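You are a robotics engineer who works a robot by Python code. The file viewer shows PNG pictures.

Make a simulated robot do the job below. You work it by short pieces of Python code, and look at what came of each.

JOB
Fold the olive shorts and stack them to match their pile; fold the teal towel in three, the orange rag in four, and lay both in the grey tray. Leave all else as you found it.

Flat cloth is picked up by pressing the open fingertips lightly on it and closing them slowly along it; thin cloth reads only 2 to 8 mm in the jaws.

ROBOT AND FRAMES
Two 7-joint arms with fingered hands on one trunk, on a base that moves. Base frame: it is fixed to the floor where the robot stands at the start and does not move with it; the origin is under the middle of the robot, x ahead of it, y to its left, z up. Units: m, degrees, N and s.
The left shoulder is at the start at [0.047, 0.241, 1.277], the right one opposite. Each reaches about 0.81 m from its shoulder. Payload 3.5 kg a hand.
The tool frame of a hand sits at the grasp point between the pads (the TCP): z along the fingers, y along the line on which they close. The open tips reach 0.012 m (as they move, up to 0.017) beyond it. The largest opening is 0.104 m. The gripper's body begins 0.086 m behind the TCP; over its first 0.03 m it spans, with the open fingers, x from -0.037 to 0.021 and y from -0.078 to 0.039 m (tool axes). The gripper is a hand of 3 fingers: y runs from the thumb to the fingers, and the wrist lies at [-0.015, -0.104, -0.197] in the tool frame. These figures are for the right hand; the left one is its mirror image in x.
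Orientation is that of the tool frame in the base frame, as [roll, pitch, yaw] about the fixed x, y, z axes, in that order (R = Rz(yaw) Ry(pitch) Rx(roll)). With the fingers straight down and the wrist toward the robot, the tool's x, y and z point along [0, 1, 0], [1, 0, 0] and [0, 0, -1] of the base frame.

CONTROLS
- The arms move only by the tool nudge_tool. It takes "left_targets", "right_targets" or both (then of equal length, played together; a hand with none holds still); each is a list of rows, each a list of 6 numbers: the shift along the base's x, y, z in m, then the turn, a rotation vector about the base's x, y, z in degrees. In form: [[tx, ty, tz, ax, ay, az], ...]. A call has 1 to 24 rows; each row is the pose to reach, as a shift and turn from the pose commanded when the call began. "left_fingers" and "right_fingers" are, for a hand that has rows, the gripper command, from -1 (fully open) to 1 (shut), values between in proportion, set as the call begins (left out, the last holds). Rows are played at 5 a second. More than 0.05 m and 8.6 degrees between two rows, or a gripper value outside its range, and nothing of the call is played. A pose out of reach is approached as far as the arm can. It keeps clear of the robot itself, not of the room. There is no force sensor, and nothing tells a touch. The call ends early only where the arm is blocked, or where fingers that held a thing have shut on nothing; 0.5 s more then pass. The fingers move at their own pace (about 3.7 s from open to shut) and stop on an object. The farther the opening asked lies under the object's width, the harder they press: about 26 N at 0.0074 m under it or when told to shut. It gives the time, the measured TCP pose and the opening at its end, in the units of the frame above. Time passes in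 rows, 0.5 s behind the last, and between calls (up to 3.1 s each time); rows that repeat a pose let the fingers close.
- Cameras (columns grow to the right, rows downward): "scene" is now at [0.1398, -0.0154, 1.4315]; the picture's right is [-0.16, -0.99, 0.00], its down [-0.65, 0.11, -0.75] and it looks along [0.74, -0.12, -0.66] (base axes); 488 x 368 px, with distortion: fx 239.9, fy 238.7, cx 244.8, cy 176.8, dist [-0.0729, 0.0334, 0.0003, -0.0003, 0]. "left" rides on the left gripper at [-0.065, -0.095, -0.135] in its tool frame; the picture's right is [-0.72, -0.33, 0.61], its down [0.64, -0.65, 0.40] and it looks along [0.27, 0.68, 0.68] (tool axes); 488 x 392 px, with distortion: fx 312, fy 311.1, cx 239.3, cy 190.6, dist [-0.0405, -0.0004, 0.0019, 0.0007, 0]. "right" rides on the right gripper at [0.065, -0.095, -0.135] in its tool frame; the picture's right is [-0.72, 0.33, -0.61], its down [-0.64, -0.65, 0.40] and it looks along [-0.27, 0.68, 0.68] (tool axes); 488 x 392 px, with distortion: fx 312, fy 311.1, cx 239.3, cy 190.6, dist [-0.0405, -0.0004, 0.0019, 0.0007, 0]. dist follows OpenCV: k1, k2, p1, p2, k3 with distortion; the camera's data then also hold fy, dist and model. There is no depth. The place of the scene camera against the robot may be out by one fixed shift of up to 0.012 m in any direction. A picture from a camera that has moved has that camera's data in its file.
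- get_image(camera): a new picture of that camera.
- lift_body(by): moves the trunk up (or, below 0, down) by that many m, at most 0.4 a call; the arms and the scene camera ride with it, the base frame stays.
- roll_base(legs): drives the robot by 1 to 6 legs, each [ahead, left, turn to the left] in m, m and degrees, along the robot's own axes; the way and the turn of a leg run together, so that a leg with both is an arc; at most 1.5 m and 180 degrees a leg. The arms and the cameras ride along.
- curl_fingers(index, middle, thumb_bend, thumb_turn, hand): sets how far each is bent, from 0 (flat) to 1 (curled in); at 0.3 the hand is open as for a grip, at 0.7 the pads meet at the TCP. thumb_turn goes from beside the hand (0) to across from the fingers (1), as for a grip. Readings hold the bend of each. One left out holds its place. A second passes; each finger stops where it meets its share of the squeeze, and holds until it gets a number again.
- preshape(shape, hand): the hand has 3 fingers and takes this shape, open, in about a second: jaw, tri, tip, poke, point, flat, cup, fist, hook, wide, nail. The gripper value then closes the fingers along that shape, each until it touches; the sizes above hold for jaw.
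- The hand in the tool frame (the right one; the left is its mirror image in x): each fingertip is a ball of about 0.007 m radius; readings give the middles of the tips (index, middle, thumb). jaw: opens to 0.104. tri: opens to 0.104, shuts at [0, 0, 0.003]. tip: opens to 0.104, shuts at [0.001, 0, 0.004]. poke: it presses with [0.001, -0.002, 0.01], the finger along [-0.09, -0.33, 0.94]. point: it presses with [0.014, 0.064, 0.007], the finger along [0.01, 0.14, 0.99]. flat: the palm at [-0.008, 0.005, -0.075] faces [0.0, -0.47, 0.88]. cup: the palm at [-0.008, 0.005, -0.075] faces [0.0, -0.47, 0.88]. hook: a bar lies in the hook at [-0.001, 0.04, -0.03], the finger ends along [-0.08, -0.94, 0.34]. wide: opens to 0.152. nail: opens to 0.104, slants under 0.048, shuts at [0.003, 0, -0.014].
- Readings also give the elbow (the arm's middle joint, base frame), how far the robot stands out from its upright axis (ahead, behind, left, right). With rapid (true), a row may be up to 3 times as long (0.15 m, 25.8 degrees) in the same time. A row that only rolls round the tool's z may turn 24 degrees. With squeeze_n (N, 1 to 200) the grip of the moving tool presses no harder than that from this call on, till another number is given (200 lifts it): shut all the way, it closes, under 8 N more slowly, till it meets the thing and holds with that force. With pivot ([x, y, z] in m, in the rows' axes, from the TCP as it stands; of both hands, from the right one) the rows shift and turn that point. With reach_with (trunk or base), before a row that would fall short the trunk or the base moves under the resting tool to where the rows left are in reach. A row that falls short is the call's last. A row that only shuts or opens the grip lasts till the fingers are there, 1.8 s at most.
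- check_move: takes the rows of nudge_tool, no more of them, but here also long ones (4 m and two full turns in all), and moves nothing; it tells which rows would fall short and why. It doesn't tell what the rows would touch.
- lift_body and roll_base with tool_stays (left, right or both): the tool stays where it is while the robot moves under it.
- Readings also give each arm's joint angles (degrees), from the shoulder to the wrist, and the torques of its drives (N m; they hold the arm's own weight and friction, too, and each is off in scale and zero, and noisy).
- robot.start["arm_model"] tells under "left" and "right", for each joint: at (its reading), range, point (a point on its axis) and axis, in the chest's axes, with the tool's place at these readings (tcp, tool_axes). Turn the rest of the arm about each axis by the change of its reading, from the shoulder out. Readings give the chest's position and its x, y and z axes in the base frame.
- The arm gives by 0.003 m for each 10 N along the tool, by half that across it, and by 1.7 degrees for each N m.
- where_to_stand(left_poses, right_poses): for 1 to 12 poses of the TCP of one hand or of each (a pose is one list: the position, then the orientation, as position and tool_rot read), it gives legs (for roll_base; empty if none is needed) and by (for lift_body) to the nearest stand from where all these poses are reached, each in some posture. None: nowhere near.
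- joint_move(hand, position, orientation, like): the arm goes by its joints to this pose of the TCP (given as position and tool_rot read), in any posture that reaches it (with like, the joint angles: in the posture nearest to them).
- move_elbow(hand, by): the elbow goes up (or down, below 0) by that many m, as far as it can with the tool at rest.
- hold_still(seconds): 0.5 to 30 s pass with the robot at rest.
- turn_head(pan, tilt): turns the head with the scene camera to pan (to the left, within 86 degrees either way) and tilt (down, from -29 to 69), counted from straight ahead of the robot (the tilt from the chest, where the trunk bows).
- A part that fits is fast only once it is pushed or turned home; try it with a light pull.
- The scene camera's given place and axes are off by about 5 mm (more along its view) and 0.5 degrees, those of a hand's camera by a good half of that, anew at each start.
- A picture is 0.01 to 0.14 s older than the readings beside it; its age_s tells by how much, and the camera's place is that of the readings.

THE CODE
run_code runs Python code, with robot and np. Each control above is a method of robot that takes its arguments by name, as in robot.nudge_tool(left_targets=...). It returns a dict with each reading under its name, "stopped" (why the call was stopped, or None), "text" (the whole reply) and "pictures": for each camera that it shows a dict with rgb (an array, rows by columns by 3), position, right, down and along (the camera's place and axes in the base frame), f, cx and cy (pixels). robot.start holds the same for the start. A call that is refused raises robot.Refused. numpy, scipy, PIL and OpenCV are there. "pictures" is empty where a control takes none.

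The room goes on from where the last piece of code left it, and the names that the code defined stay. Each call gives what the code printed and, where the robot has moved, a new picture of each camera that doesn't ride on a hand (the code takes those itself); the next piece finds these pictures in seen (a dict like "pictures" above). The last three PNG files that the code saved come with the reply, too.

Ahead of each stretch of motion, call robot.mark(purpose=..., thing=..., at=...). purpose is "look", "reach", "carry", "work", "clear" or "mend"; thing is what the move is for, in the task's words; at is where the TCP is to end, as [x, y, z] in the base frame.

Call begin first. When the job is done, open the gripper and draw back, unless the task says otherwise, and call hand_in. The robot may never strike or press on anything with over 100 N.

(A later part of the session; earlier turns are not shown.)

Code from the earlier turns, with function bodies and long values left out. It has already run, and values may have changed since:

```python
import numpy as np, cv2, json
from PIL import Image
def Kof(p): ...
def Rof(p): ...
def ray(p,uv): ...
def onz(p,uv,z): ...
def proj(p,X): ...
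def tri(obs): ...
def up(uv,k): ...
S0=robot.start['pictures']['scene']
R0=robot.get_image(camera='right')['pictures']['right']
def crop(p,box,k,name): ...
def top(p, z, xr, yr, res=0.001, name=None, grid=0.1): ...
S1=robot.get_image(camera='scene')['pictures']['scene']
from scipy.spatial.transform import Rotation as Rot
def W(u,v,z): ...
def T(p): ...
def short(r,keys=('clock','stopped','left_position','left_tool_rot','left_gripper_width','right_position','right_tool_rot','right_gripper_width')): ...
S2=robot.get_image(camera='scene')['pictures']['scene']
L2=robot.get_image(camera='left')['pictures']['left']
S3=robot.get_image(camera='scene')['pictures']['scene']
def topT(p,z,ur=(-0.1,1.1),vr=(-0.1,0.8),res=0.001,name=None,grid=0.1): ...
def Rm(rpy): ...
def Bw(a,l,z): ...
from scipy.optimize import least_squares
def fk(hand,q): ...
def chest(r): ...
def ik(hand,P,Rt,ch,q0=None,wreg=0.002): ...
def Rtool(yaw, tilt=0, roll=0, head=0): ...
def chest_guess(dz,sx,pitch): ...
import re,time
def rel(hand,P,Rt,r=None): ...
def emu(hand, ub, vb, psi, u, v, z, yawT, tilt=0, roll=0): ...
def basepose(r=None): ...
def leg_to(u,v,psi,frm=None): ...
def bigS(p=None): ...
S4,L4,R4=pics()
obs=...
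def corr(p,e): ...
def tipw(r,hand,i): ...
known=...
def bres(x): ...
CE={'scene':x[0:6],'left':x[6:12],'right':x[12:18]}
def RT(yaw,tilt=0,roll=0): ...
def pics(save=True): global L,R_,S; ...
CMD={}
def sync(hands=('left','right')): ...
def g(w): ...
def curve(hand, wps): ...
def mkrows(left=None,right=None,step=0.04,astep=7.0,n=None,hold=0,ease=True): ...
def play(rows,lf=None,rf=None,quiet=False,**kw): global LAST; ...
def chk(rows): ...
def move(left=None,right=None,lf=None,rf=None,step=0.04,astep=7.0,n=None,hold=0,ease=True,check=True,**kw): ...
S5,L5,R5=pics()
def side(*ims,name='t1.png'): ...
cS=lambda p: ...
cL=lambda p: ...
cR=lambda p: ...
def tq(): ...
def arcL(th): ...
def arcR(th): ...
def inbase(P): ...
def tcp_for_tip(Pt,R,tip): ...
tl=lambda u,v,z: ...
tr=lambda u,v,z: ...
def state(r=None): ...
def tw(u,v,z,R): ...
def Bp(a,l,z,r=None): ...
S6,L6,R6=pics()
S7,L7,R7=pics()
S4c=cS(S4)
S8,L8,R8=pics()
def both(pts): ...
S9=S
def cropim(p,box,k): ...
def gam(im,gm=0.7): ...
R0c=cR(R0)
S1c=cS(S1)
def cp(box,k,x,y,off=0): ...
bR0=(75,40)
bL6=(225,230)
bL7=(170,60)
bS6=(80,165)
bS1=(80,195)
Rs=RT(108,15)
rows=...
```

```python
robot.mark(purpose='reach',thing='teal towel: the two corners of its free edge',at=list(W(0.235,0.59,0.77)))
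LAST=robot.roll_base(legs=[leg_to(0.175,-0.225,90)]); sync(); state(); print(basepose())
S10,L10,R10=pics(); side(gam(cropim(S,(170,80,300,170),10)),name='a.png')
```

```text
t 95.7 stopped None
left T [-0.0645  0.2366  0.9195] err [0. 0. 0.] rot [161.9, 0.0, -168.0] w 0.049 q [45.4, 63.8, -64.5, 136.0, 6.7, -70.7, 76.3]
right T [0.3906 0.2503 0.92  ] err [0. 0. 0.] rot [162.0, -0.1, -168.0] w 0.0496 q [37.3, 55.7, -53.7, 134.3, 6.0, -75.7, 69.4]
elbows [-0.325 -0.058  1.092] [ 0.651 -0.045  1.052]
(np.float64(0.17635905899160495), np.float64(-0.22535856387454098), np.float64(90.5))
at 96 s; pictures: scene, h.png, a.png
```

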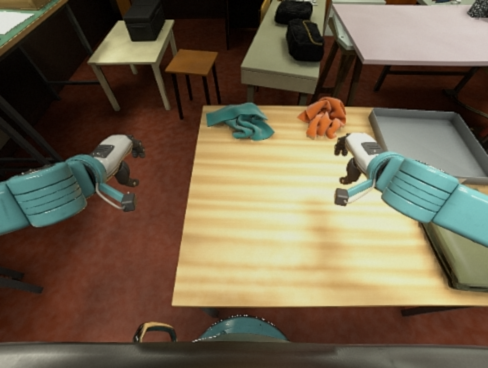

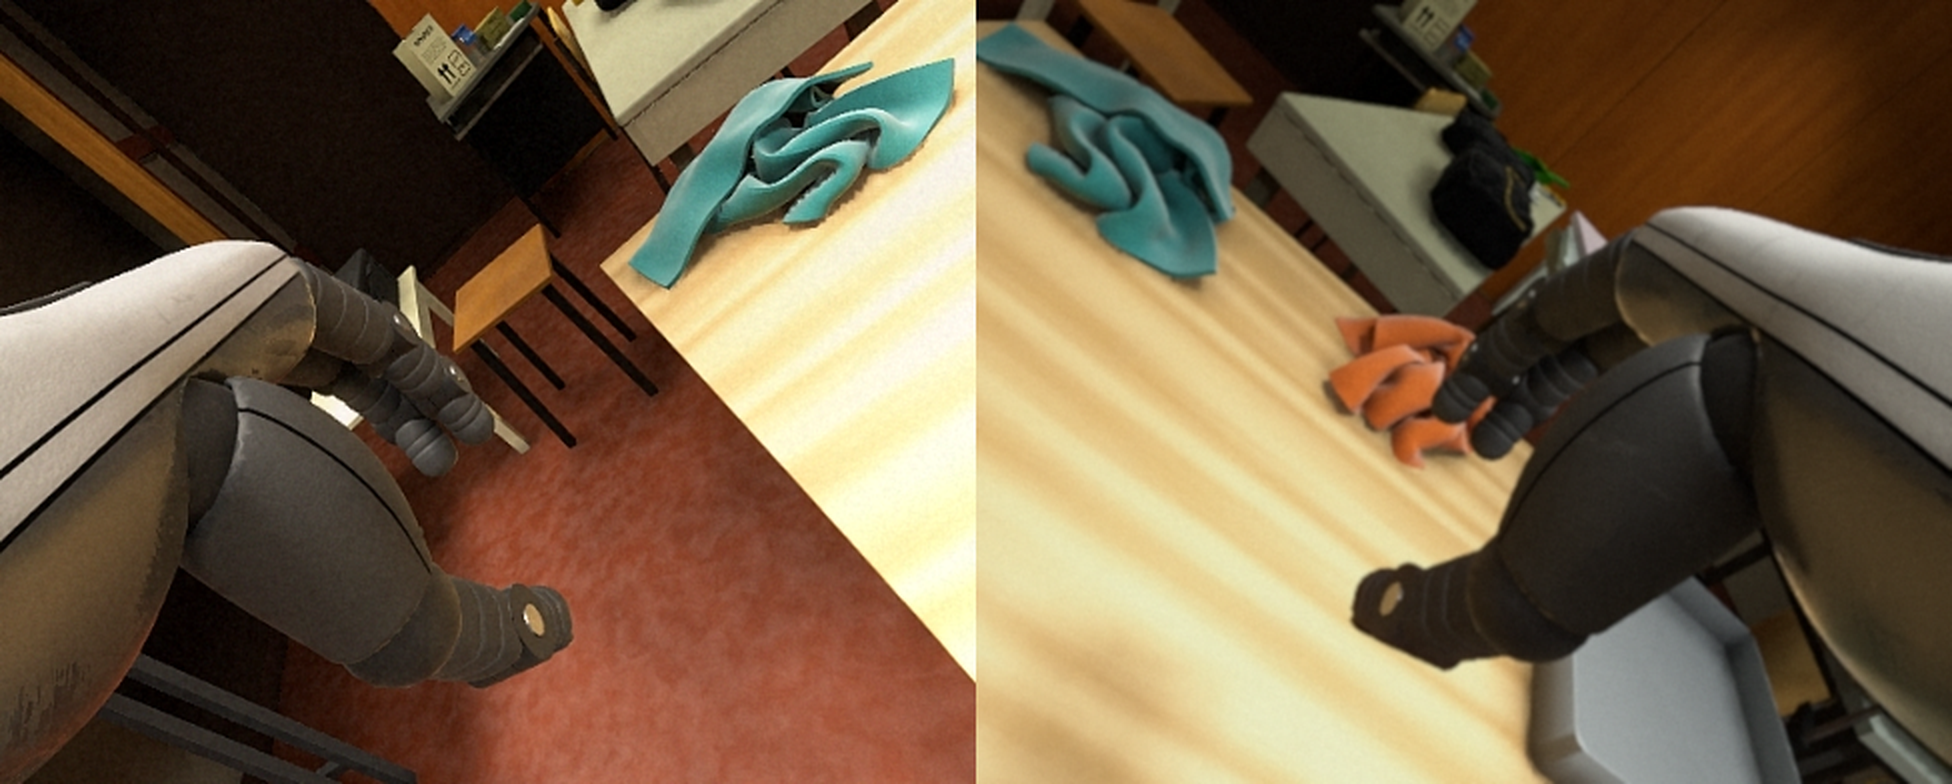

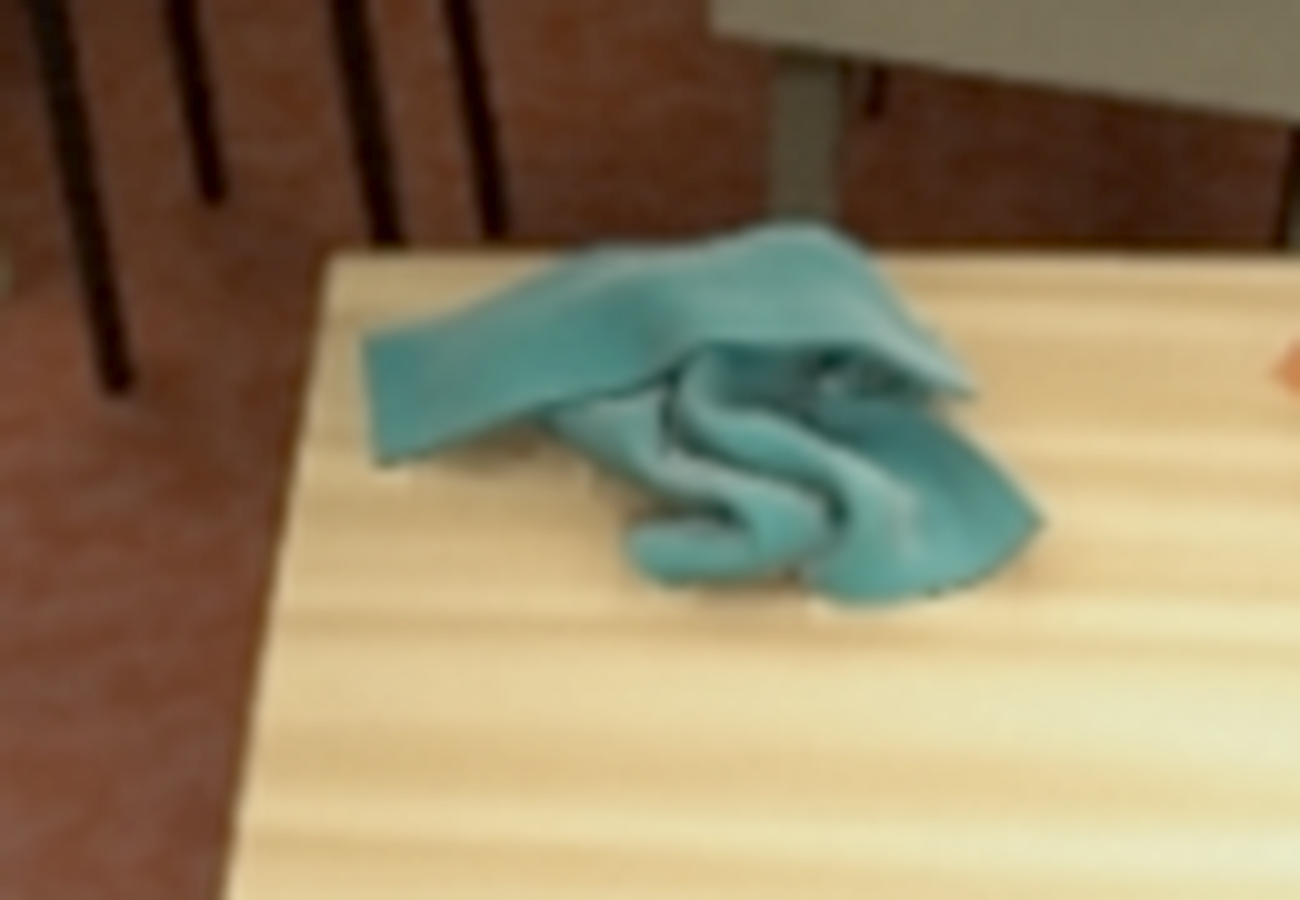

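```python
def chest_at(dz,r=None):
    # dz from the start height
    D=[0,-0.07,-0.15,-0.2,-0.28,-0.35]; X=[0.0275,0.0465,0.05,0.07,0.126,0.17]; Pi=[4.4,7.2,9,13,20.3,26]
    x=np.interp(-dz,-np.array(D),X); p=np.interp(-dz,-np.array(D),Pi)
    bx,by,h=(r or LAST)['robot x, y, heading']; Rz=Rot.from_euler('z',h,degrees=True).as_matrix()
    return np.array([bx,by,0])+Rz@[x,0,1.279+dz],Rz@Rot.from_euler('y',p,degrees=True).as_matrix()
def pred(hand,poses,q=None,ch=None,verbose=True):
    q=np.array(LAST[hand+'_joint angles'] if q is None else q,float); ch=ch or chest(LAST); out=[]
    for P,R in poses:
        q,e,pp=ik(hand,np.array(P),R,ch,q0=q,wreg=0.02); out.append((q,e,T(pp[3]).round(3)))
    if verbose:
        i=int(np.argmin([o[2][2] for o in out])); print(hand,'end q',out[-1][0],'maxerr',max(o[1] for o in out),'elbow end',out[-1][2],'lowest',out[i][2])
    return out
def rowposes(hand,rows): return [(CMD[hand][0]+np.array(r[:3]),Rot.from_rotvec(r[3:],degrees=True).as_matrix()@CMD[hand][1]) for r in rows[hand]]
rows=mkrows(left=[(W(0.04,0.52,1.09),RT(85,12))],right=[(W(0.27,0.49,1.09),RT(100,25))],step=0.045)
chk(rows)
for h in rows:
    o=pred(h,rowposes(h,rows)); P,R=rowposes(h,rows)[-1]; q=o[-1][0]
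    for dz in (-0.15,-0.22,-0.28,-0.32):
        q=pred(h,[(P+[0,0,dz+0.07],R)],q=q,ch=chest_at(dz))[-1][0]
    if h=='left': pred(h,[(W(0.045,0.56,0.78),RT(85,5)),(W(0.05,0.6,0.733),RT(85,0))],q=q,ch=chest_at(-0.32))
    else: pred(h,[(W(0.25,0.53,0.81),RT(100,35)),(W(0.23,0.6,0.78),RT(100,45))],q=q,ch=chest_at(-0.32))
```

```text
10 rows: every row is in reach
left fingertips at the last pose, as now bent (base frame): [[0.596, -0.327, 1.093], [0.579, -0.329, 1.093], [0.598, -0.391, 1.081]]
right fingertips at the last pose, as now bent (base frame): [[0.808, -0.314, 1.1], [0.823, -0.308, 1.1], [0.836, -0.367, 1.073]]
left end q [ 91.  13. -60.  51.  44. -64.  30.] maxerr 0.0 elbow end [-0.111  0.138  1.188] lowest [-0.303 -0.014  1.088]
left end q [ 92.  14. -60.  53.  43. -65.  30.] maxerr 0.0 elbow end [-0.114  0.141  1.106] lowest [-0.114  0.141  1.106]
left end q [ 95.  19. -58.  68.  41. -72.  36.] maxerr 0.0 elbow end [-0.143  0.166  1.017] lowest [-0.143  0.166  1.017]
left end q [ 97.  24. -56.  83.  39. -79.  42.] maxerr 0.0 elbow end [-0.169  0.197  0.94 ] lowest [-0.169  0.197  0.94 ]
left end q [ 98.  26. -55.  91.  39. -83.  44.] maxerr 0.0 elbow end [-0.181  0.216  0.891] lowest [-0.181  0.216  0.891]
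left end q [101.   7. -57.  41.  43. -66.  24.] maxerr 0.0 elbow end [-0.08   0.24   0.899] lowest [-0.142  0.228  0.885]
right end q [ 77.  19. -52.  79.  26. -64.  39.] maxerr 0.0 elbow end [0.491 0.125 1.121] lowest [ 0.627 -0.008  1.049]
right end q [ 78.  19. -52.  80.  25. -65.  39.] maxerr 0.0 elbow end [0.492 0.127 1.039] lowest [0.492 0.127 1.039]
right end q [ 81.  22. -50.  91.  24. -71.  41.] maxerr 0.0 elbow end [0.506 0.151 0.953] lowest [0.506 0.151 0.953]
right end q [ 83.  25. -48. 102.  22. -78.  44.] maxerr 0.0 elbow end [0.519 0.182 0.878] lowest [0.519 0.182 0.878]
right end q [ 84.  26. -47. 109.  22. -82.  45.] maxerr 0.0 elbow end [0.525 0.201 0.829] lowest [0.525 0.201 0.829]
right end q [ 76.  15. -52.  81. -11. -45.  57.] maxerr 0.0 elbow end [0.47  0.194 0.786] lowest [0.47  0.194 0.786]
at 96 s; pictures: scene
```

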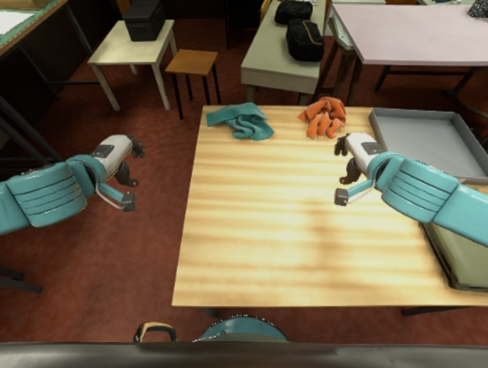

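```python
rows=mkrows(left=[(W(0.04,0.545,1.075),RT(85,8))],right=[(W(0.27,0.535,1.075),RT(100,15))],step=0.045)
if 'fall short' not in chk(rows):
    play(rows,lf=g(0.04),rf=g(0.035))
    LAST=robot.lift_body(by=-0.22); sync(); state(); print(LAST['chest position'],LAST['trunk travel left (down, up)'])
    S11,L11,R11=pics(); bigS()
```

```text
10 rows: every row is in reach
left fingertips at the last pose, as now bent (base frame): [[0.59, -0.302, 1.076], [0.573, -0.305, 1.076], [0.592, -0.367, 1.068]]
right fingertips at the last pose, as now bent (base frame): [[0.798, -0.269, 1.08], [0.813, -0.263, 1.08], [0.827, -0.325, 1.064]]
t 98.8 stopped None
left T [0.0409 0.5421 1.0745] err [ 1.5 -2.6 -0.5] rot [172.2, -0.3, -173.0] w 0.0386 q [97.7, -1.9, -56.2, 16.3, 48.7, -55.5, 11.8]
right T [0.2711 0.5348 1.074 ] err [ 1.2  0.  -1. ] rot [165.1, 0.1, -157.8] w 0.0362 q [86.6, 7.3, -51.5, 46.7, 36.5, -59.2, 23.0]
elbows [-0.034  0.139  1.225] [0.43  0.143 1.168]
t 102.1 stopped None
left T [0.0417 0.5443 0.8569] err [0. 0. 0.] rot [171.9, -0.2, -173.0] w 0.0386 q [87.2, 7.0, -28.7, 72.5, 19.3, -86.7, 20.4]
right T [0.271  0.5349 0.8559] err [0. 0. 0.] rot [164.9, -0.1, -157.8] w 0.0362 q [81.8, 8.4, -30.7, 82.8, 18.3, -82.7, 22.5]
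elbows [-0.091  0.208  0.883] [0.443 0.201 0.856]
[0.8548, -0.9305, 0.9889] [-0.083, 0.671]
at 102 s; pictures: scene, h.png, s1.png
```

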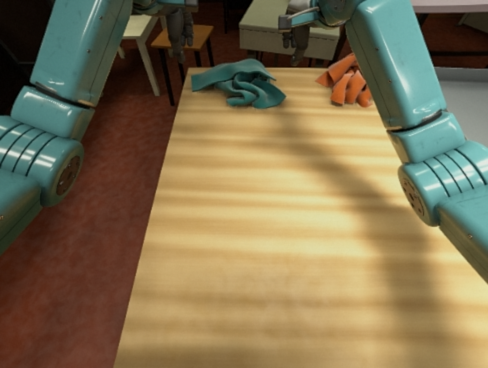

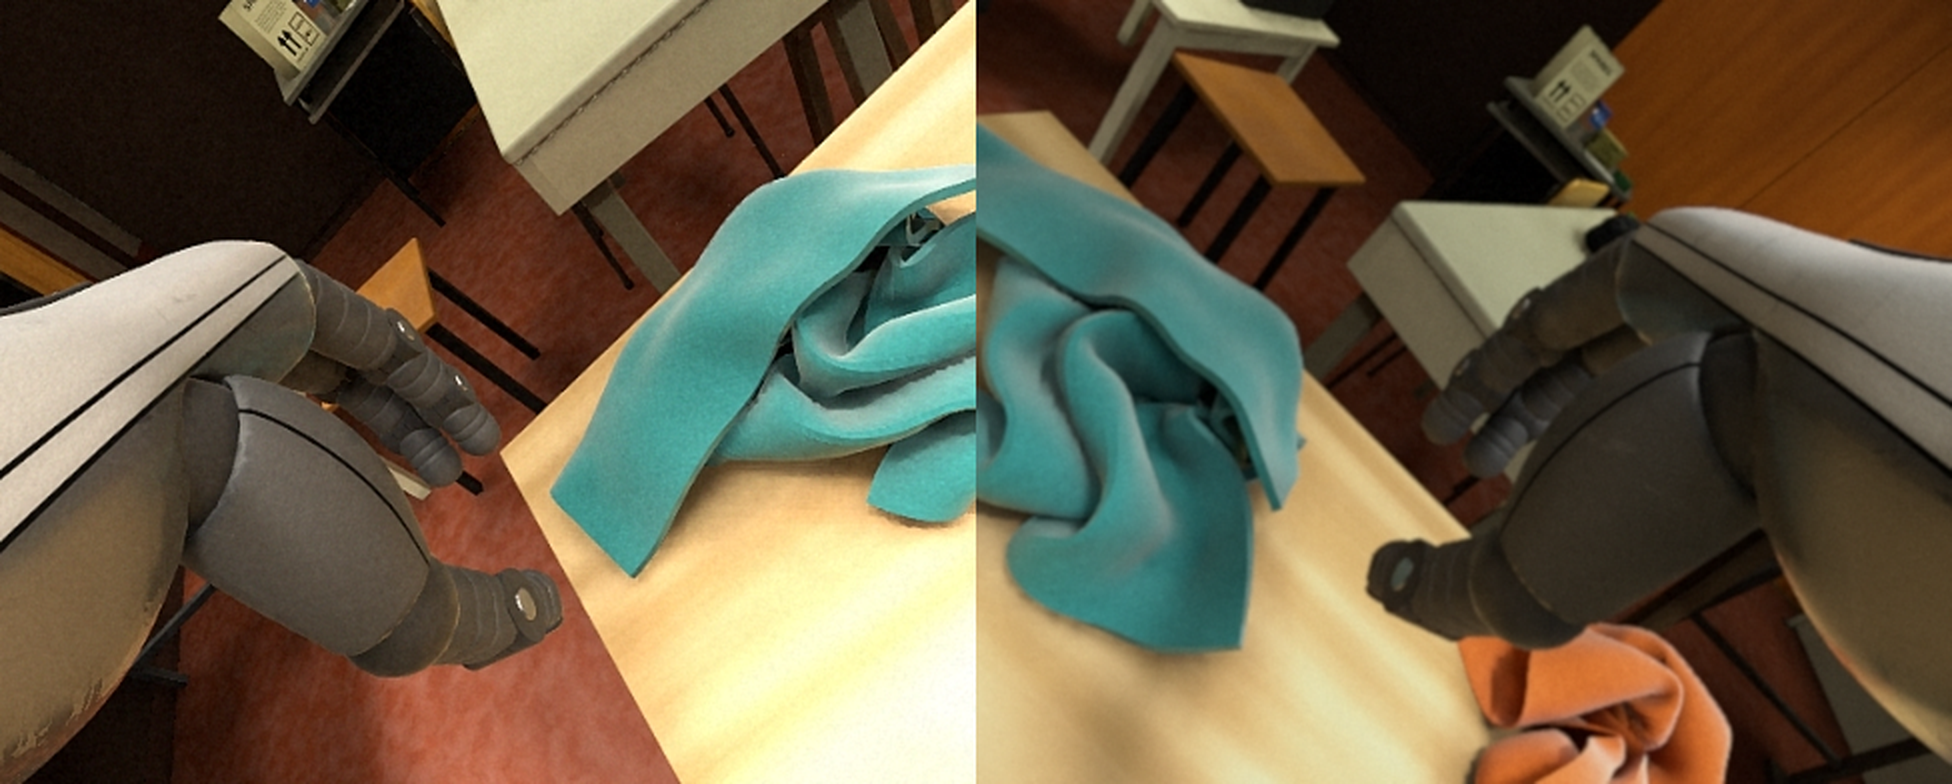

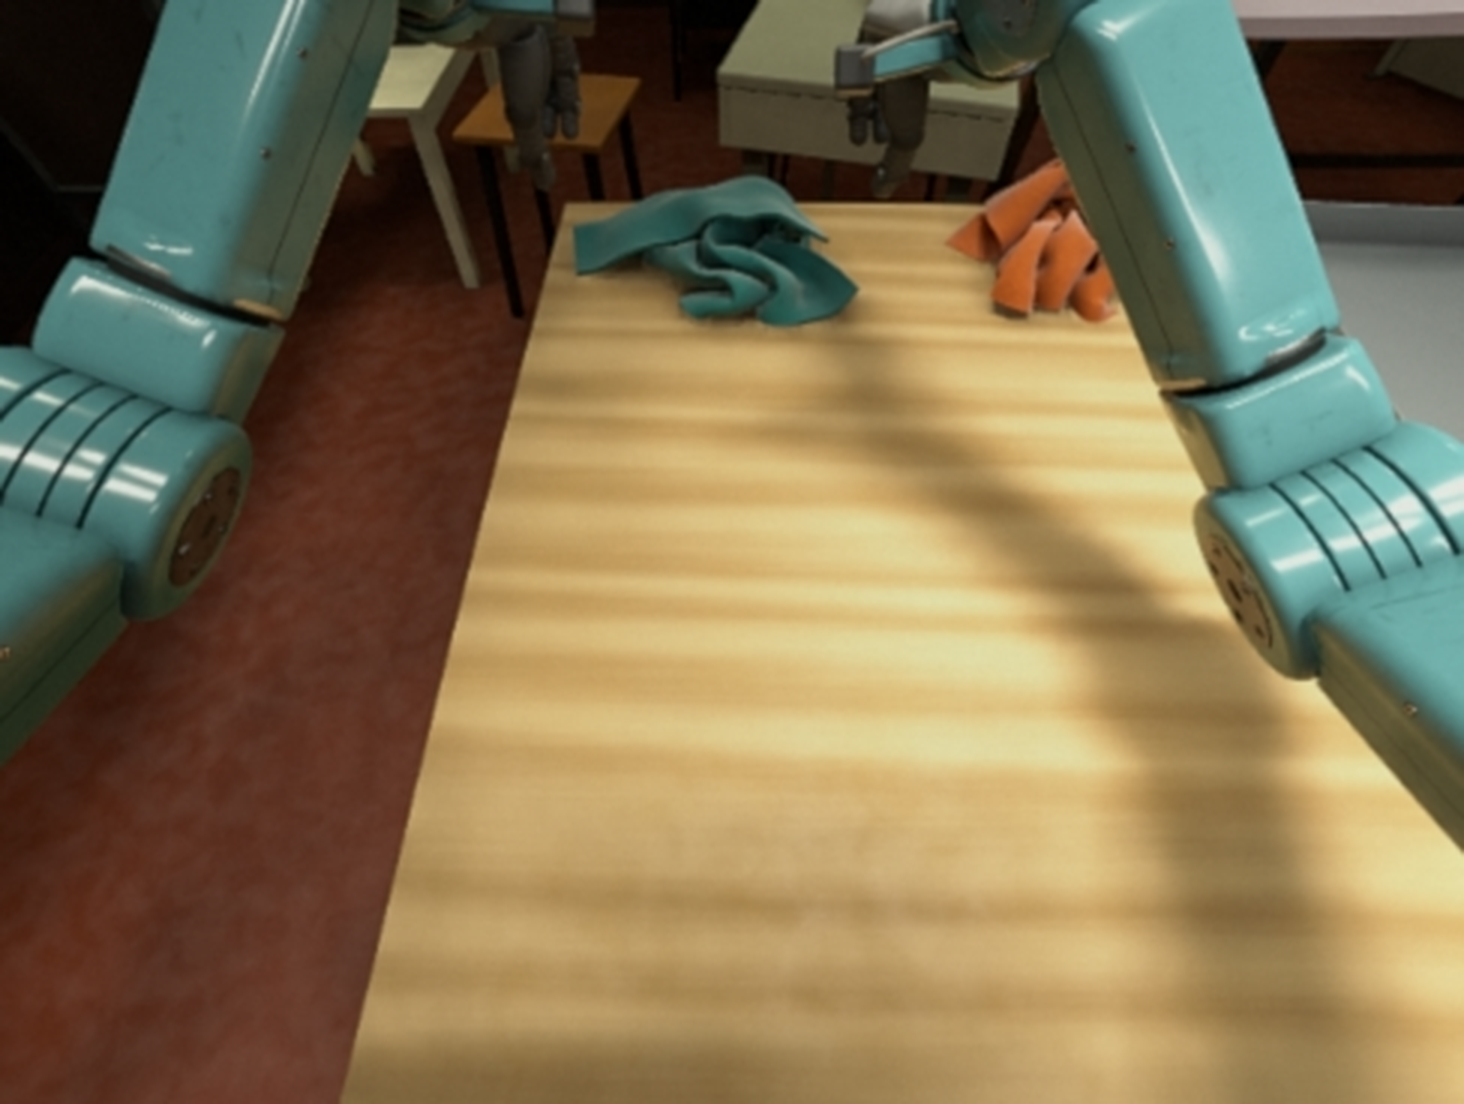

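```python
def curvetri(p1,pts1,p2,pts2):
    pts2=np.array(pts2,float); t=np.linspace(0,len(pts2)-1,200); c=np.c_[np.interp(t,range(len(pts2)),pts2[:,0]),np.interp(t,range(len(pts2)),pts2[:,1])]
    for a in pts1:
        best=min(((tri([(p1,a),(p2,tuple(b))])) for b in c),key=lambda r:sum(r[1])); print(np.round(a),T(best[0]).round(4),best[1])
e10=[cp((170,80),10,x,y) for x,y in [(972,395),(920,378),(870,349),(800,346),(700,350),(660,380),(550,405),(460,440),(380,465)]]
eR=[up(a,2) for a in [(304,508),(280,462),(258,408),(215,372),(175,332),(140,308)]]
eL10=[up(a,2) for a in [(873,66),(850,77),(825,84),(800,96),(775,118),(755,135)]]
print('B',[ (T(r[0]).round(4),r[1]) for r in [tri([(R11,eR[0]),(L10,eL10[0]),(S10,e10[0]),(S11,up((829,241),3))])]])
print('C',[ (T(r[0]).round(4),r[1]) for r in [tri([(R11,up((266,648),2)),(L10,up((954,58),2)),(S10,cp((170,80),10,1045,522)),(S11,up((859,289),3))])]])
print('A',[ (T(r[0]).round(4),r[1]) for r in [tri([(L11,up((634,576),2)),(L10,up((668,288),2)),(S10,e10[-1]),(S11,up((577,275),3))])]])
print('A2',[ (T(r[0]).round(4),r[1]) for r in [tri([(L11,up((551,494),2)),(L10,up((630,262),2)),(S11,up((574,227),3))])]])
curvetri(R11,eR,L10,eL10)
curvetri(R11,eR,S10,e10[:6])
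side(gam(cropim(R11,(60,120,200,340),5)),gam(cropim(L10,(370,15,488,110),7)),name='a.png')
```

```text
B [(array([0.2492, 0.5857, 0.7574]), [0.0058, 0.0073, 0.0072, 0.0061])]
C [(array([0.2717, 0.5313, 0.7498]), [0.0051, 0.0068, 0.0056, 0.0052])]
A [(array([0.0296, 0.5811, 0.7266]), [0.0043, 0.0071, 0.0062, 0.0049])]
A2 [(array([0.0199, 0.6364, 0.738 ]), [0.0021, 0.0047, 0.0062])]
[152. 254.] [0.2506 0.585  0.7495] [0.0001, 0.0001]
[140. 231.] [0.2291 0.5878 0.7565] [0.0001, 0.0001]
[129. 204.] [0.206  0.5934 0.7647] [0.0, 0.0]
[107. 186.] [0.1849 0.583  0.7726] [0.0, 0.0]
[ 87. 166.] [0.1628 0.583  0.7728] [0.0, 0.0]
[ 70. 154.] [0.1497 0.5745 0.7773] [0.0, 0.0]
[152. 254.] [0.2405 0.5084 0.8347] [0.0018, 0.0018]
[140. 231.] [0.2294 0.5173 0.8311] [0.0, 0.0]
[129. 204.] [0.2149 0.5197 0.8373] [0.0, 0.0]
[107. 186.] [0.2084 0.4848 0.8705] [0.0001, 0.0001]
[ 87. 166.] [0.2037 0.4681 0.8873] [0.0, 0.0]
[ 70. 154.] [0.2012 0.4587 0.8953] [0.0, 0.0]
at 102 s; pictures: a.png
```

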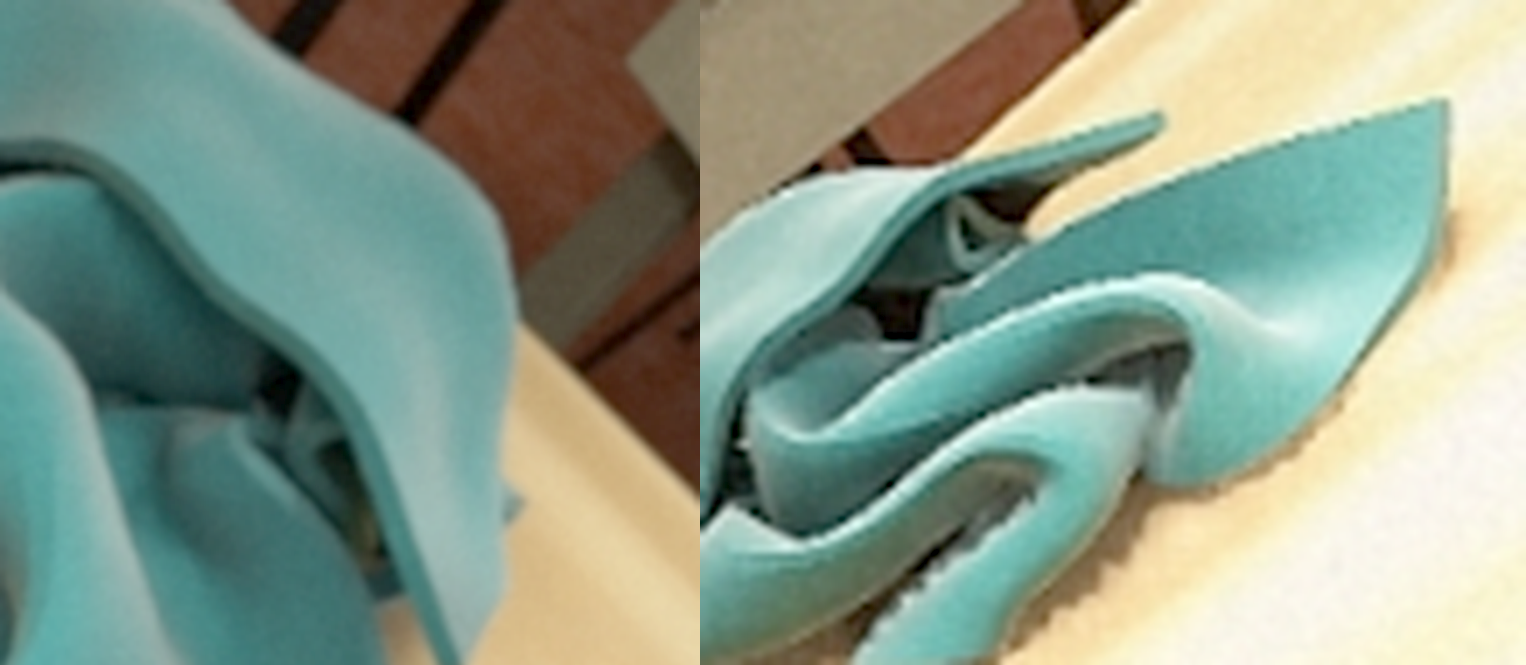

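```python
CE0={k:v.copy() for k,v in CE.items()}
def uncorr(p,c):
    e=CE0[c]; q=dict(p); R=Rot.from_rotvec(e[3:]).as_matrix().T@Rof(p)
    q['right'],q['down'],q['along']=R; q['position']=np.array(p['position'])-R.T@e[:3]; return q
us=lambda p:uncorr(p,'scene'); ul=lambda p:uncorr(p,'left'); ur=lambda p:uncorr(p,'right')
stand={id(S0):0,id(S1):0,id(R0):0,id(S2):1,id(S3):1,id(L2):1,id(S4):2,id(L4):2,id(R4):2}
O2=[]  # (name,pic,cam,stand,uv)
for n in obs:
    for p,c,uv in obs[n]: O2.append((n,p,c,stand[id(p)],uv))
def add(n,*os):
    for p,c,st,uv in os: O2.append((n,{'s':us,'l':ul,'r':ur}[c](p),c,st,uv))
add('wc',(L5,'l',2,up((472,206),2))); add('hon',(R5,'r',2,up((426,705),2))); add('tB',(R5,'r',2,up((437,766),2)),(S7,'s',3,up((219,744),3)),(S10,'s',5,(172,305)),(S6,'s',2,(346,301)))
add('tC',(S7,'s',3,up((1331,752),3)),(S8,'s',4,up((947,714),3)))
add('tA',(S7,'s',3,up((421,263),3)),(S10,'s',5,cp((170,80),10,330,254)),(S11,'s',5,up((565,203),3)),(L10,'l',5,up((600,265),2)),(L11,'l',5,up((500,453),2)),(R11,'r',5,up((73,110),2)),(S6,'s',2,(63.5,260)))
add('A',(L11,'l',5,up((634,576),2)),(L10,'l',5,up((668,288),2)),(S10,'s',5,e10[-1]),(S11,'s',5,up((577,275),3)),(S6,'s',2,cp(bS6,9,290,815)))
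add('A2',(L11,'l',5,up((551,494),2)),(L10,'l',5,up((630,262),2)),(S11,'s',5,up((574,227),3)),(S6,'s',2,cp(bS6,9,57,805)))
add('B',(R11,'r',5,eR[0]),(L10,'l',5,eL10[0]),(S10,'s',5,e10[0]),(S11,'s',5,up((829,241),3)),(R10,'r',5,up((257,218),2)),(L6,'l',2,cp(bL6,5,1120,205,825)),(L7,'l',3,cp(bL7,5,1473,115,1075)))
add('C',(R11,'r',5,up((266,648),2)),(L10,'l',5,up((954,58),2)),(S10,'s',5,cp((170,80),10,1045,522)),(S11,'s',5,up((859,289),3)),(R10,'r',5,up((240,274),2)),(L6,'l',2,cp(bL6,5,1287,43,825)),(L7,'l',3,cp(bL7,5,1580,141,1075)),(S6,'s',2,cp(bS6,9,697,116)))
add('pfl',(S7,'s',3,up((919,476),3)),(R7,'r',3,up((298,338),2)),(R6,'r',2,up((300,45),2)),(S8,'s',4,up((603,445),3)))
add('pfr',(S7,'s',3,up((1093,476),3)),(R7,'r',3,up((510,512),2)),(R6,'r',2,up((396,27),2)),(S8,'s',4,up((776,445),3)))
K2=[(p,c,2,uv,X) for p,c,uv,X in known]+[(us(S11),'s',5,up((542,182),3),tipw(LAST,'left',2)),(us(S11),'s',5,up((882,186),3),tipw(LAST,'right',2)),(us(S11),'s',5,up((858,135),3),tipw(LAST,'right',0)),(us(S11),'s',5,up((571,129),3),tipw(LAST,'left',0))]
N2=sorted({o[0] for o in O2}); SP={0:(0,0),1:(0.1755,-0.897),2:(0.372,-0.732),3:tuple(W(.469,-.351,0)[:2]),4:tuple(W(.815,-.389,0)[:2]),5:tuple(W(.176,-.225,0)[:2])}
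def stT(X,st,D):
    d=D[st]; c=np.array(SP[st]); q=X[:2]-c; return np.r_[X[:2]+d[:2]+d[2]*np.array([-q[1],q[0]]),X[2]]
def corr2(p,c,E,ws):
    q=corr(p,E[c])
    if c=='s': q['position']=q['position']+ws
    return q
def bres2(x,sw=0.007,so=0.002):
    E={'s':x[0:6],'l':x[6:12],'r':x[12:18]}; ws=x[18:21]; D=np.vstack([x[21:36].reshape(5,3),np.zeros(3)]); P=dict(zip(N2,x[36:].reshape(-1,3))); res=[]
    for n,p,c,st,uv in O2: res+=list((proj(corr2(p,c,E,ws),stT(P[n],st,D))[0]-uv)/0.7)
    for p,c,st,uv,X in K2: res+=list((proj(corr2(p,c,E,ws),X)[0]-uv)/(1.2 if c=='s' else 3))
    res+=list(E['s']/0.007)+list(E['l']/np.r_[[.003]*3,[.005]*3])+list(E['r']/np.r_[[.003]*3,[.005]*3])+list(ws/sw)+list((D[:5]/[so*3,so*3,so*2]).ravel())
    res+=[(P[n][2]-0.722)/0.002 for n in('tA','tB','tC')]+[(P[n][2]-0.726)/0.002 for n in('crotch','hin','hif','hof','hon','wc')]
    return np.array(res)
x0_=np.r_[CE0['scene'],CE0['left'],CE0['right'],np.zeros(18),np.concatenate([tri([(o[1],o[4]) for o in O2 if o[0]==n])[0] for n in N2])]
t0=time.time(); sol=least_squares(bres2,x0_,x_scale=0.01,loss='soft_l1',max_nfev=25); x=sol.x; print(time.time()-t0)
print(x[:18].reshape(3,6).round(4),'ws',x[18:21].round(4),'\n',x[21:36].reshape(5,3).round(4),np.sqrt(np.mean(bres2(x)**2)))
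for n,P in zip(N2,x[36:].reshape(-1,3)): print(n,T(P).round(4))
rr=bres2(x)[:2*len(O2)].reshape(-1,2)*0.7
print([(o[0],o[2],o[3],r.round(1).tolist()) for o,r in zip(O2,rr) if np.abs(r).max()>1.5]); print((bres2(x)[2*len(O2):2*len(O2)+2*len(K2)].reshape(-1,2)).round(1).tolist())
```

```text
7.551422357559204
[[-0.0003 -0.0026 -0.0004 -0.0001  0.002   0.0048]
 [ 0.0023 -0.0022  0.0005  0.007  -0.0048  0.0046]
 [-0.0012  0.0019  0.0019  0.0039 -0.0043 -0.0035]] ws [ 0.0072 -0.0056 -0.0004] 
 [[-0.0017  0.0014  0.0019]
 [-0.0001  0.0019 -0.0007]
 [-0.0007  0.002  -0.0014]
 [-0.0003 -0.0006 -0.0003]
 [ 0.0023 -0.0007 -0.0005]] 0.7012464311239884
A [0.0312 0.5809 0.7228]
A2 [0.021  0.6395 0.7354]
B [0.2509 0.5806 0.7588]
C [0.2754 0.5344 0.7437]
crotch [0.3305 0.1943 0.7252]
hif [0.3666 0.0057 0.7262]
hin [0.2985 0.0056 0.726 ]
hof [0.6502 0.0087 0.7255]
hon [0.0173 0.001  0.7272]
pfl [0.6633 0.2917 0.7458]
pfr [0.8521 0.2934 0.7466]
tA [7.000e-04 7.040e-01 7.215e-01]
tB [ 0.0096 -0.0139  0.7217]
tC [ 1.004  -0.0037  0.722 ]
wc [0.3285 0.4224 0.7256]
wf [0.5207 0.4848 0.7312]
[('tB', 'r', 0, [-0.4, 3.3]), ('B', 'l', 5, [-0.3, -1.9]), ('B', 'r', 5, [-2.8, 0.4])]
[[-0.6, 0.0], [1.0, -0.5], [-0.2, 1.0], [-0.1, -0.1], [-0.3, -0.6], [-0.2, 1.0], [-0.3, 0.1], [0.7, -1.5], [-0.5, 0.3], [0.1, 0.8], [-0.3, 0.2]]
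at 102 s; pictures: none, as the robot has not moved
```

```python
CE={'scene':x[0:6].copy(),'left':x[6:12].copy(),'right':x[12:18].copy()}; WS=x[18:21].copy()
def cal(p,c):
    q=corr(p,CE[c])
    if c=='scene': q['position']=q['position']+WS
    return q
def pics(save=True):
    global S,L,R_
    S,L,R_=[cal(robot.get_image(camera=c)['pictures'][c],c) for c in ('scene','left','right')]
    if save: Image.fromarray(np.hstack([L['rgb'],R_['rgb']])).resize((1952,784),Image.LANCZOS).save('h.png')
    return S,L,R_
rc=lambda p,c: cal(uncorr(p,c),c)
L10n,L11n,R11n,R10n,S10n,S11n=rc(L10,'left'),rc(L11,'left'),rc(R11,'right'),rc(R10,'right'),rc(S10,'scene'),rc(S11,'scene')
eA11=[up(a,2) for a in [(635,574),(657,546),(680,505),(705,465),(735,422),(770,372)]]
eA10=[up(a,2) for a in [(668,287),(683,262),(700,232),(720,205),(740,178),(750,148)]]
curvetri(L11n,eA11,L10n,eA10); print(); curvetri(L11n,eA11,S10n,e10[::-1][:5]);print()
curvetri(R11n,eR,L10n,eL10)
side(gam(cropim(L11,(260,170,420,310),5)),gam(cropim(L10,(300,70,420,160),7)),name='a.png')
```

```text
[317. 287.] [0.0322 0.5812 0.7231] [0.0, 0.0]
[328. 273.] [0.0495 0.58   0.7311] [0.0001, 0.0001]
[340. 252.] [0.0697 0.5837 0.7378] [0.0, 0.0]
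[352. 232.] [0.0893 0.5875 0.7426] [0.0001, 0.0001]
[367. 211.] [0.111  0.5907 0.7469] [0.0001, 0.0001]
[385. 186.] [0.1346 0.5919 0.7551] [0.0, 0.0]

[317. 287.] [0.0324 0.581  0.7235] [0.0001, 0.0001]
[328. 273.] [0.0497 0.5796 0.7317] [0.0, 0.0]
[340. 252.] [0.0693 0.5851 0.7356] [0.0001, 0.0001]
[352. 232.] [0.0894 0.5853 0.7457] [0.0001, 0.0001]
[367. 211.] [0.1105 0.5867 0.7525] [0.0001, 0.0001]
[385. 186.] [0.1345 0.5912 0.756 ] [0.0, 0.0]

[152. 254.] [0.2513 0.5855 0.7536] [0.0, 0.0]
[140. 231.] [0.2305 0.5877 0.7607] [0.0001, 0.0001]
[129. 204.] [0.2081 0.5928 0.7687] [0.0001, 0.0001]
[107. 186.] [0.1878 0.5823 0.7766] [0.0, 0.0]
[ 87. 166.] [0.1662 0.5827 0.7764] [0.0, 0.0]
[ 70. 154.] [0.1536 0.5742 0.7809] [0.0, 0.0]
at 102 s; pictures: a.png
```

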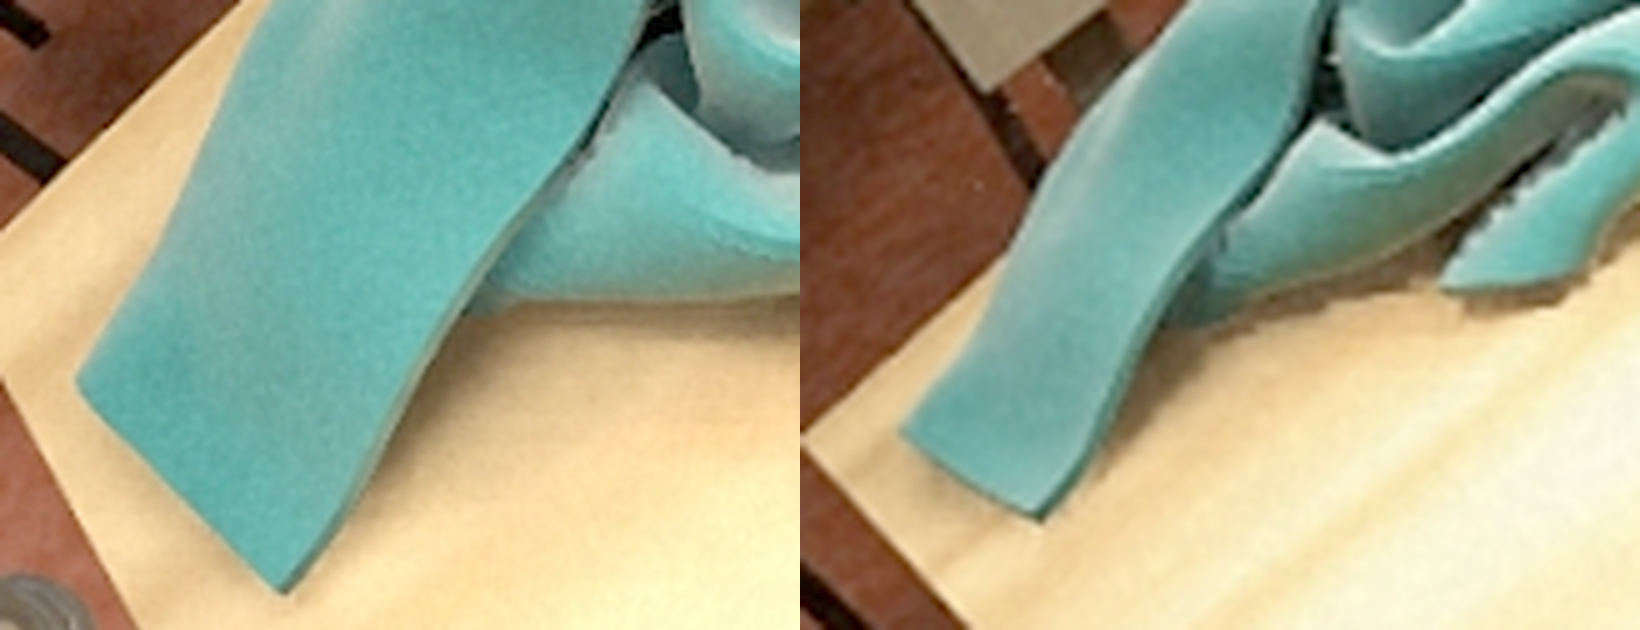

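```python
RA=RT(88,28); RB=RT(92,33)
lw=[(W(0.055,0.578,0.785),RA),(W(0.058,0.590,0.7465),RA)]; rw=[(W(0.24,0.58,0.805),RB),(W(0.233,0.590,0.765),RB)]
rows=mkrows(left=lw+[(W(0.058,0.605,0.7465),RA)],right=rw+[(W(0.233,0.608,0.765),RB)],step=0.03)
chk(rows)
for h in rows: pred(h,rowposes(h,rows))
```

```text
6 rows: every row is in reach
left fingertips at the last pose, as now bent (base frame): [[0.593, -0.246, 0.754], [0.576, -0.248, 0.755], [0.596, -0.295, 0.729]]
right fingertips at the last pose, as now bent (base frame): [[0.752, -0.213, 0.774], [0.768, -0.209, 0.774], [0.768, -0.252, 0.748]]
left end q [ 73.   5. -34.  65.  -1. -49.  34.] maxerr 0.0 elbow end [-0.08   0.173  0.812] lowest [-0.091  0.164  0.801]
right end q [ 74.   0. -37.  63. -12. -49.  43.] maxerr 0.0 elbow end [0.398 0.18  0.816] lowest [0.41  0.171 0.802]
at 102 s; pictures: scene
```

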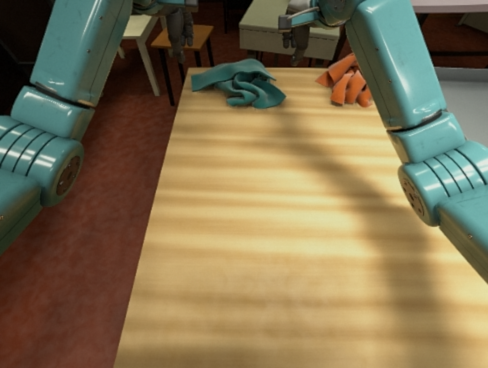

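```python
for h in rows: pred(h,rowposes(h,rows),ch=chest_at(-0.255))
LAST=robot.lift_body(by=0.035); sync(); state()
rows=mkrows(left=lw+[(W(0.058,0.605,0.7465),RA)],right=rw+[(W(0.233,0.608,0.765),RB)],step=0.03)
t=chk(rows); oo=[pred(h,rowposes(h,rows)) for h in rows]
if 'fall short' not in t and min(o[2][2] for q in oo for o in q)>0.82:
    move(left=lw,right=rw,rf=g(0.04),step=0.03); tq(); pics()
```

```text
left end q [ 72.   2. -34.  50.  -4. -38.  36.] maxerr 0.0 elbow end [-0.062  0.159  0.861] lowest [-0.077  0.147  0.843]
right end q [ 73.  -3. -36.  48. -17. -38.  47.] maxerr 0.0 elbow end [0.379 0.163 0.865] lowest [0.397 0.151 0.844]
t 103.2 stopped None
left T [0.0421 0.5447 0.8895] err [0. 0. 0.] rot [171.9, -0.1, -173.0] w 0.0386 q [84.3, 1.0, -19.9, 66.3, 11.6, -84.6, 13.4]
right T [0.271  0.5357 0.8888] err [0. 0. 0.] rot [164.9, -0.3, -157.7] w 0.0362 q [77.9, 1.8, -22.1, 77.4, 11.9, -81.1, 14.6]
elbows [-0.063  0.194  0.919] [0.412 0.185 0.887]
7 rows: every row is in reach
left fingertips at the last pose, as now bent (base frame): [[0.592, -0.246, 0.757], [0.576, -0.249, 0.757], [0.595, -0.296, 0.732]]
right fingertips at the last pose, as now bent (base frame): [[0.752, -0.213, 0.776], [0.768, -0.209, 0.776], [0.768, -0.252, 0.75]]
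left end q [ 69.  -1. -24.  54.  -8. -40.  28.] maxerr 0.0 elbow end [-0.049  0.156  0.845] lowest [-0.058  0.142  0.826]
right end q [ 69.  -6. -27.  52. -20. -39.  39.] maxerr 0.0 elbow end [0.368 0.159 0.849] lowest [0.379 0.145 0.828]
t 105.7 stopped None
left T [0.0561 0.5894 0.7475] err [-1.7 -0.9  1. ] rot [152.3, 0.1, -169.9] w 0.0386 q [68.2, 5.5, -34.9, 61.1, -3.0, -44.3, 36.1]
right T [0.2328 0.5893 0.7662] err [-0.1 -0.7  1.2] rot [147.3, 0.1, -166.0] w 0.041 q [68.8, 0.5, -38.7, 60.7, -15.1, -45.3, 47.2]
elbows [-0.08   0.152  0.84 ] [0.398 0.157 0.842]
left [[-0.006, 0.0268, 0.0034], [0.0108, 0.0267, 0.0042], [0.0002, -0.0282, 0.0032]] [0.54, 0.54, 0.55, 1.0] [15.28, -0.63, 2.81, 4.54, -0.36, 0.79, -0.02]
right [[0.0063, 0.0269, 0.004], [-0.0109, 0.0271, 0.004], [0.0, -0.0277, 0.0027]] [0.55, 0.54, 0.54, 1.0] [11.98, -1.48, 3.43, 5.65, -0.38, 0.42, 0.05]
at 106 s; pictures: scene, h.png
```

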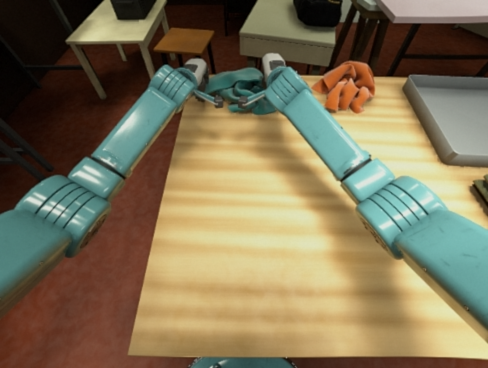

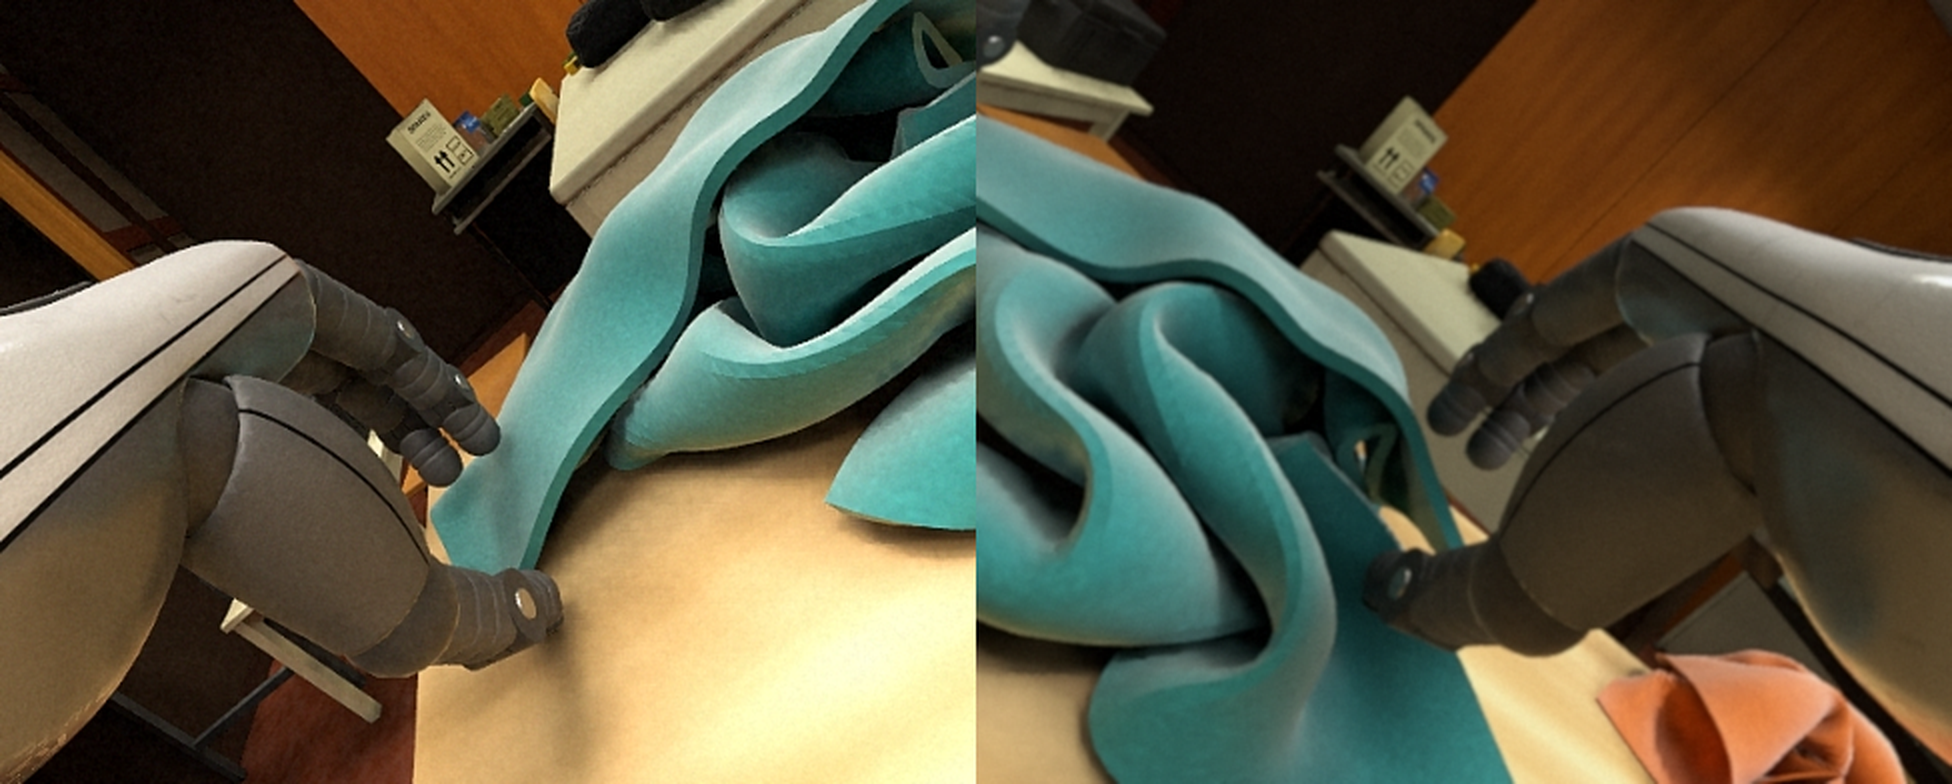

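```python
move(left=[(W(0.059,0.606,0.7445),RA)],right=[(W(0.232,0.609,0.764),RB)],n=3,quiet=True)
pics(False); a=np.hstack([L['rgb'],R_['rgb']])
move(left=[(W(0.059,0.607,0.7455),RA)],right=[(W(0.232,0.610,0.764),RB)],n=1,lf=1,rf=1,hold=7); tq()
pics(False); Image.fromarray(np.vstack([a,np.hstack([L['rgb'],R_['rgb']])])).resize((1464,1176),Image.LANCZOS).save('h.png')
```

```text
t 108.9 stopped None
left T [0.0572 0.6071 0.7466] err [-1.8 -0.3  1.1] rot [152.3, 0.1, -169.9] w 0.0 q [72.0, 3.2, -34.8, 52.4, -2.7, -40.0, 35.7]
right T [0.2319 0.6089 0.7654] err [ 0.1 -1.1  1.4] rot [147.3, 0.1, -166.0] w 0.0 q [72.8, -2.0, -38.1, 51.1, -15.6, -40.4, 48.1]
elbows [-0.067  0.164  0.857] [0.385 0.168 0.86 ]
left [[-0.0071, 0.002, 0.0042], [0.0089, 0.0034, 0.0037], [-0.0012, -0.0118, 0.0036]] [0.7, 0.71, 0.7, 1.0] [16.1, -0.9, 2.41, 4.27, -0.39, 0.71, 0.02]
right [[0.0059, 0.0061, 0.0049], [-0.012, 0.0019, 0.005], [0.0009, -0.0132, 0.0038]] [0.69, 0.71, 0.69, 1.0] [12.19, -1.59, 2.98, 5.64, -0.35, 0.4, 0.06]
at 109 s; pictures: scene, h.png
```

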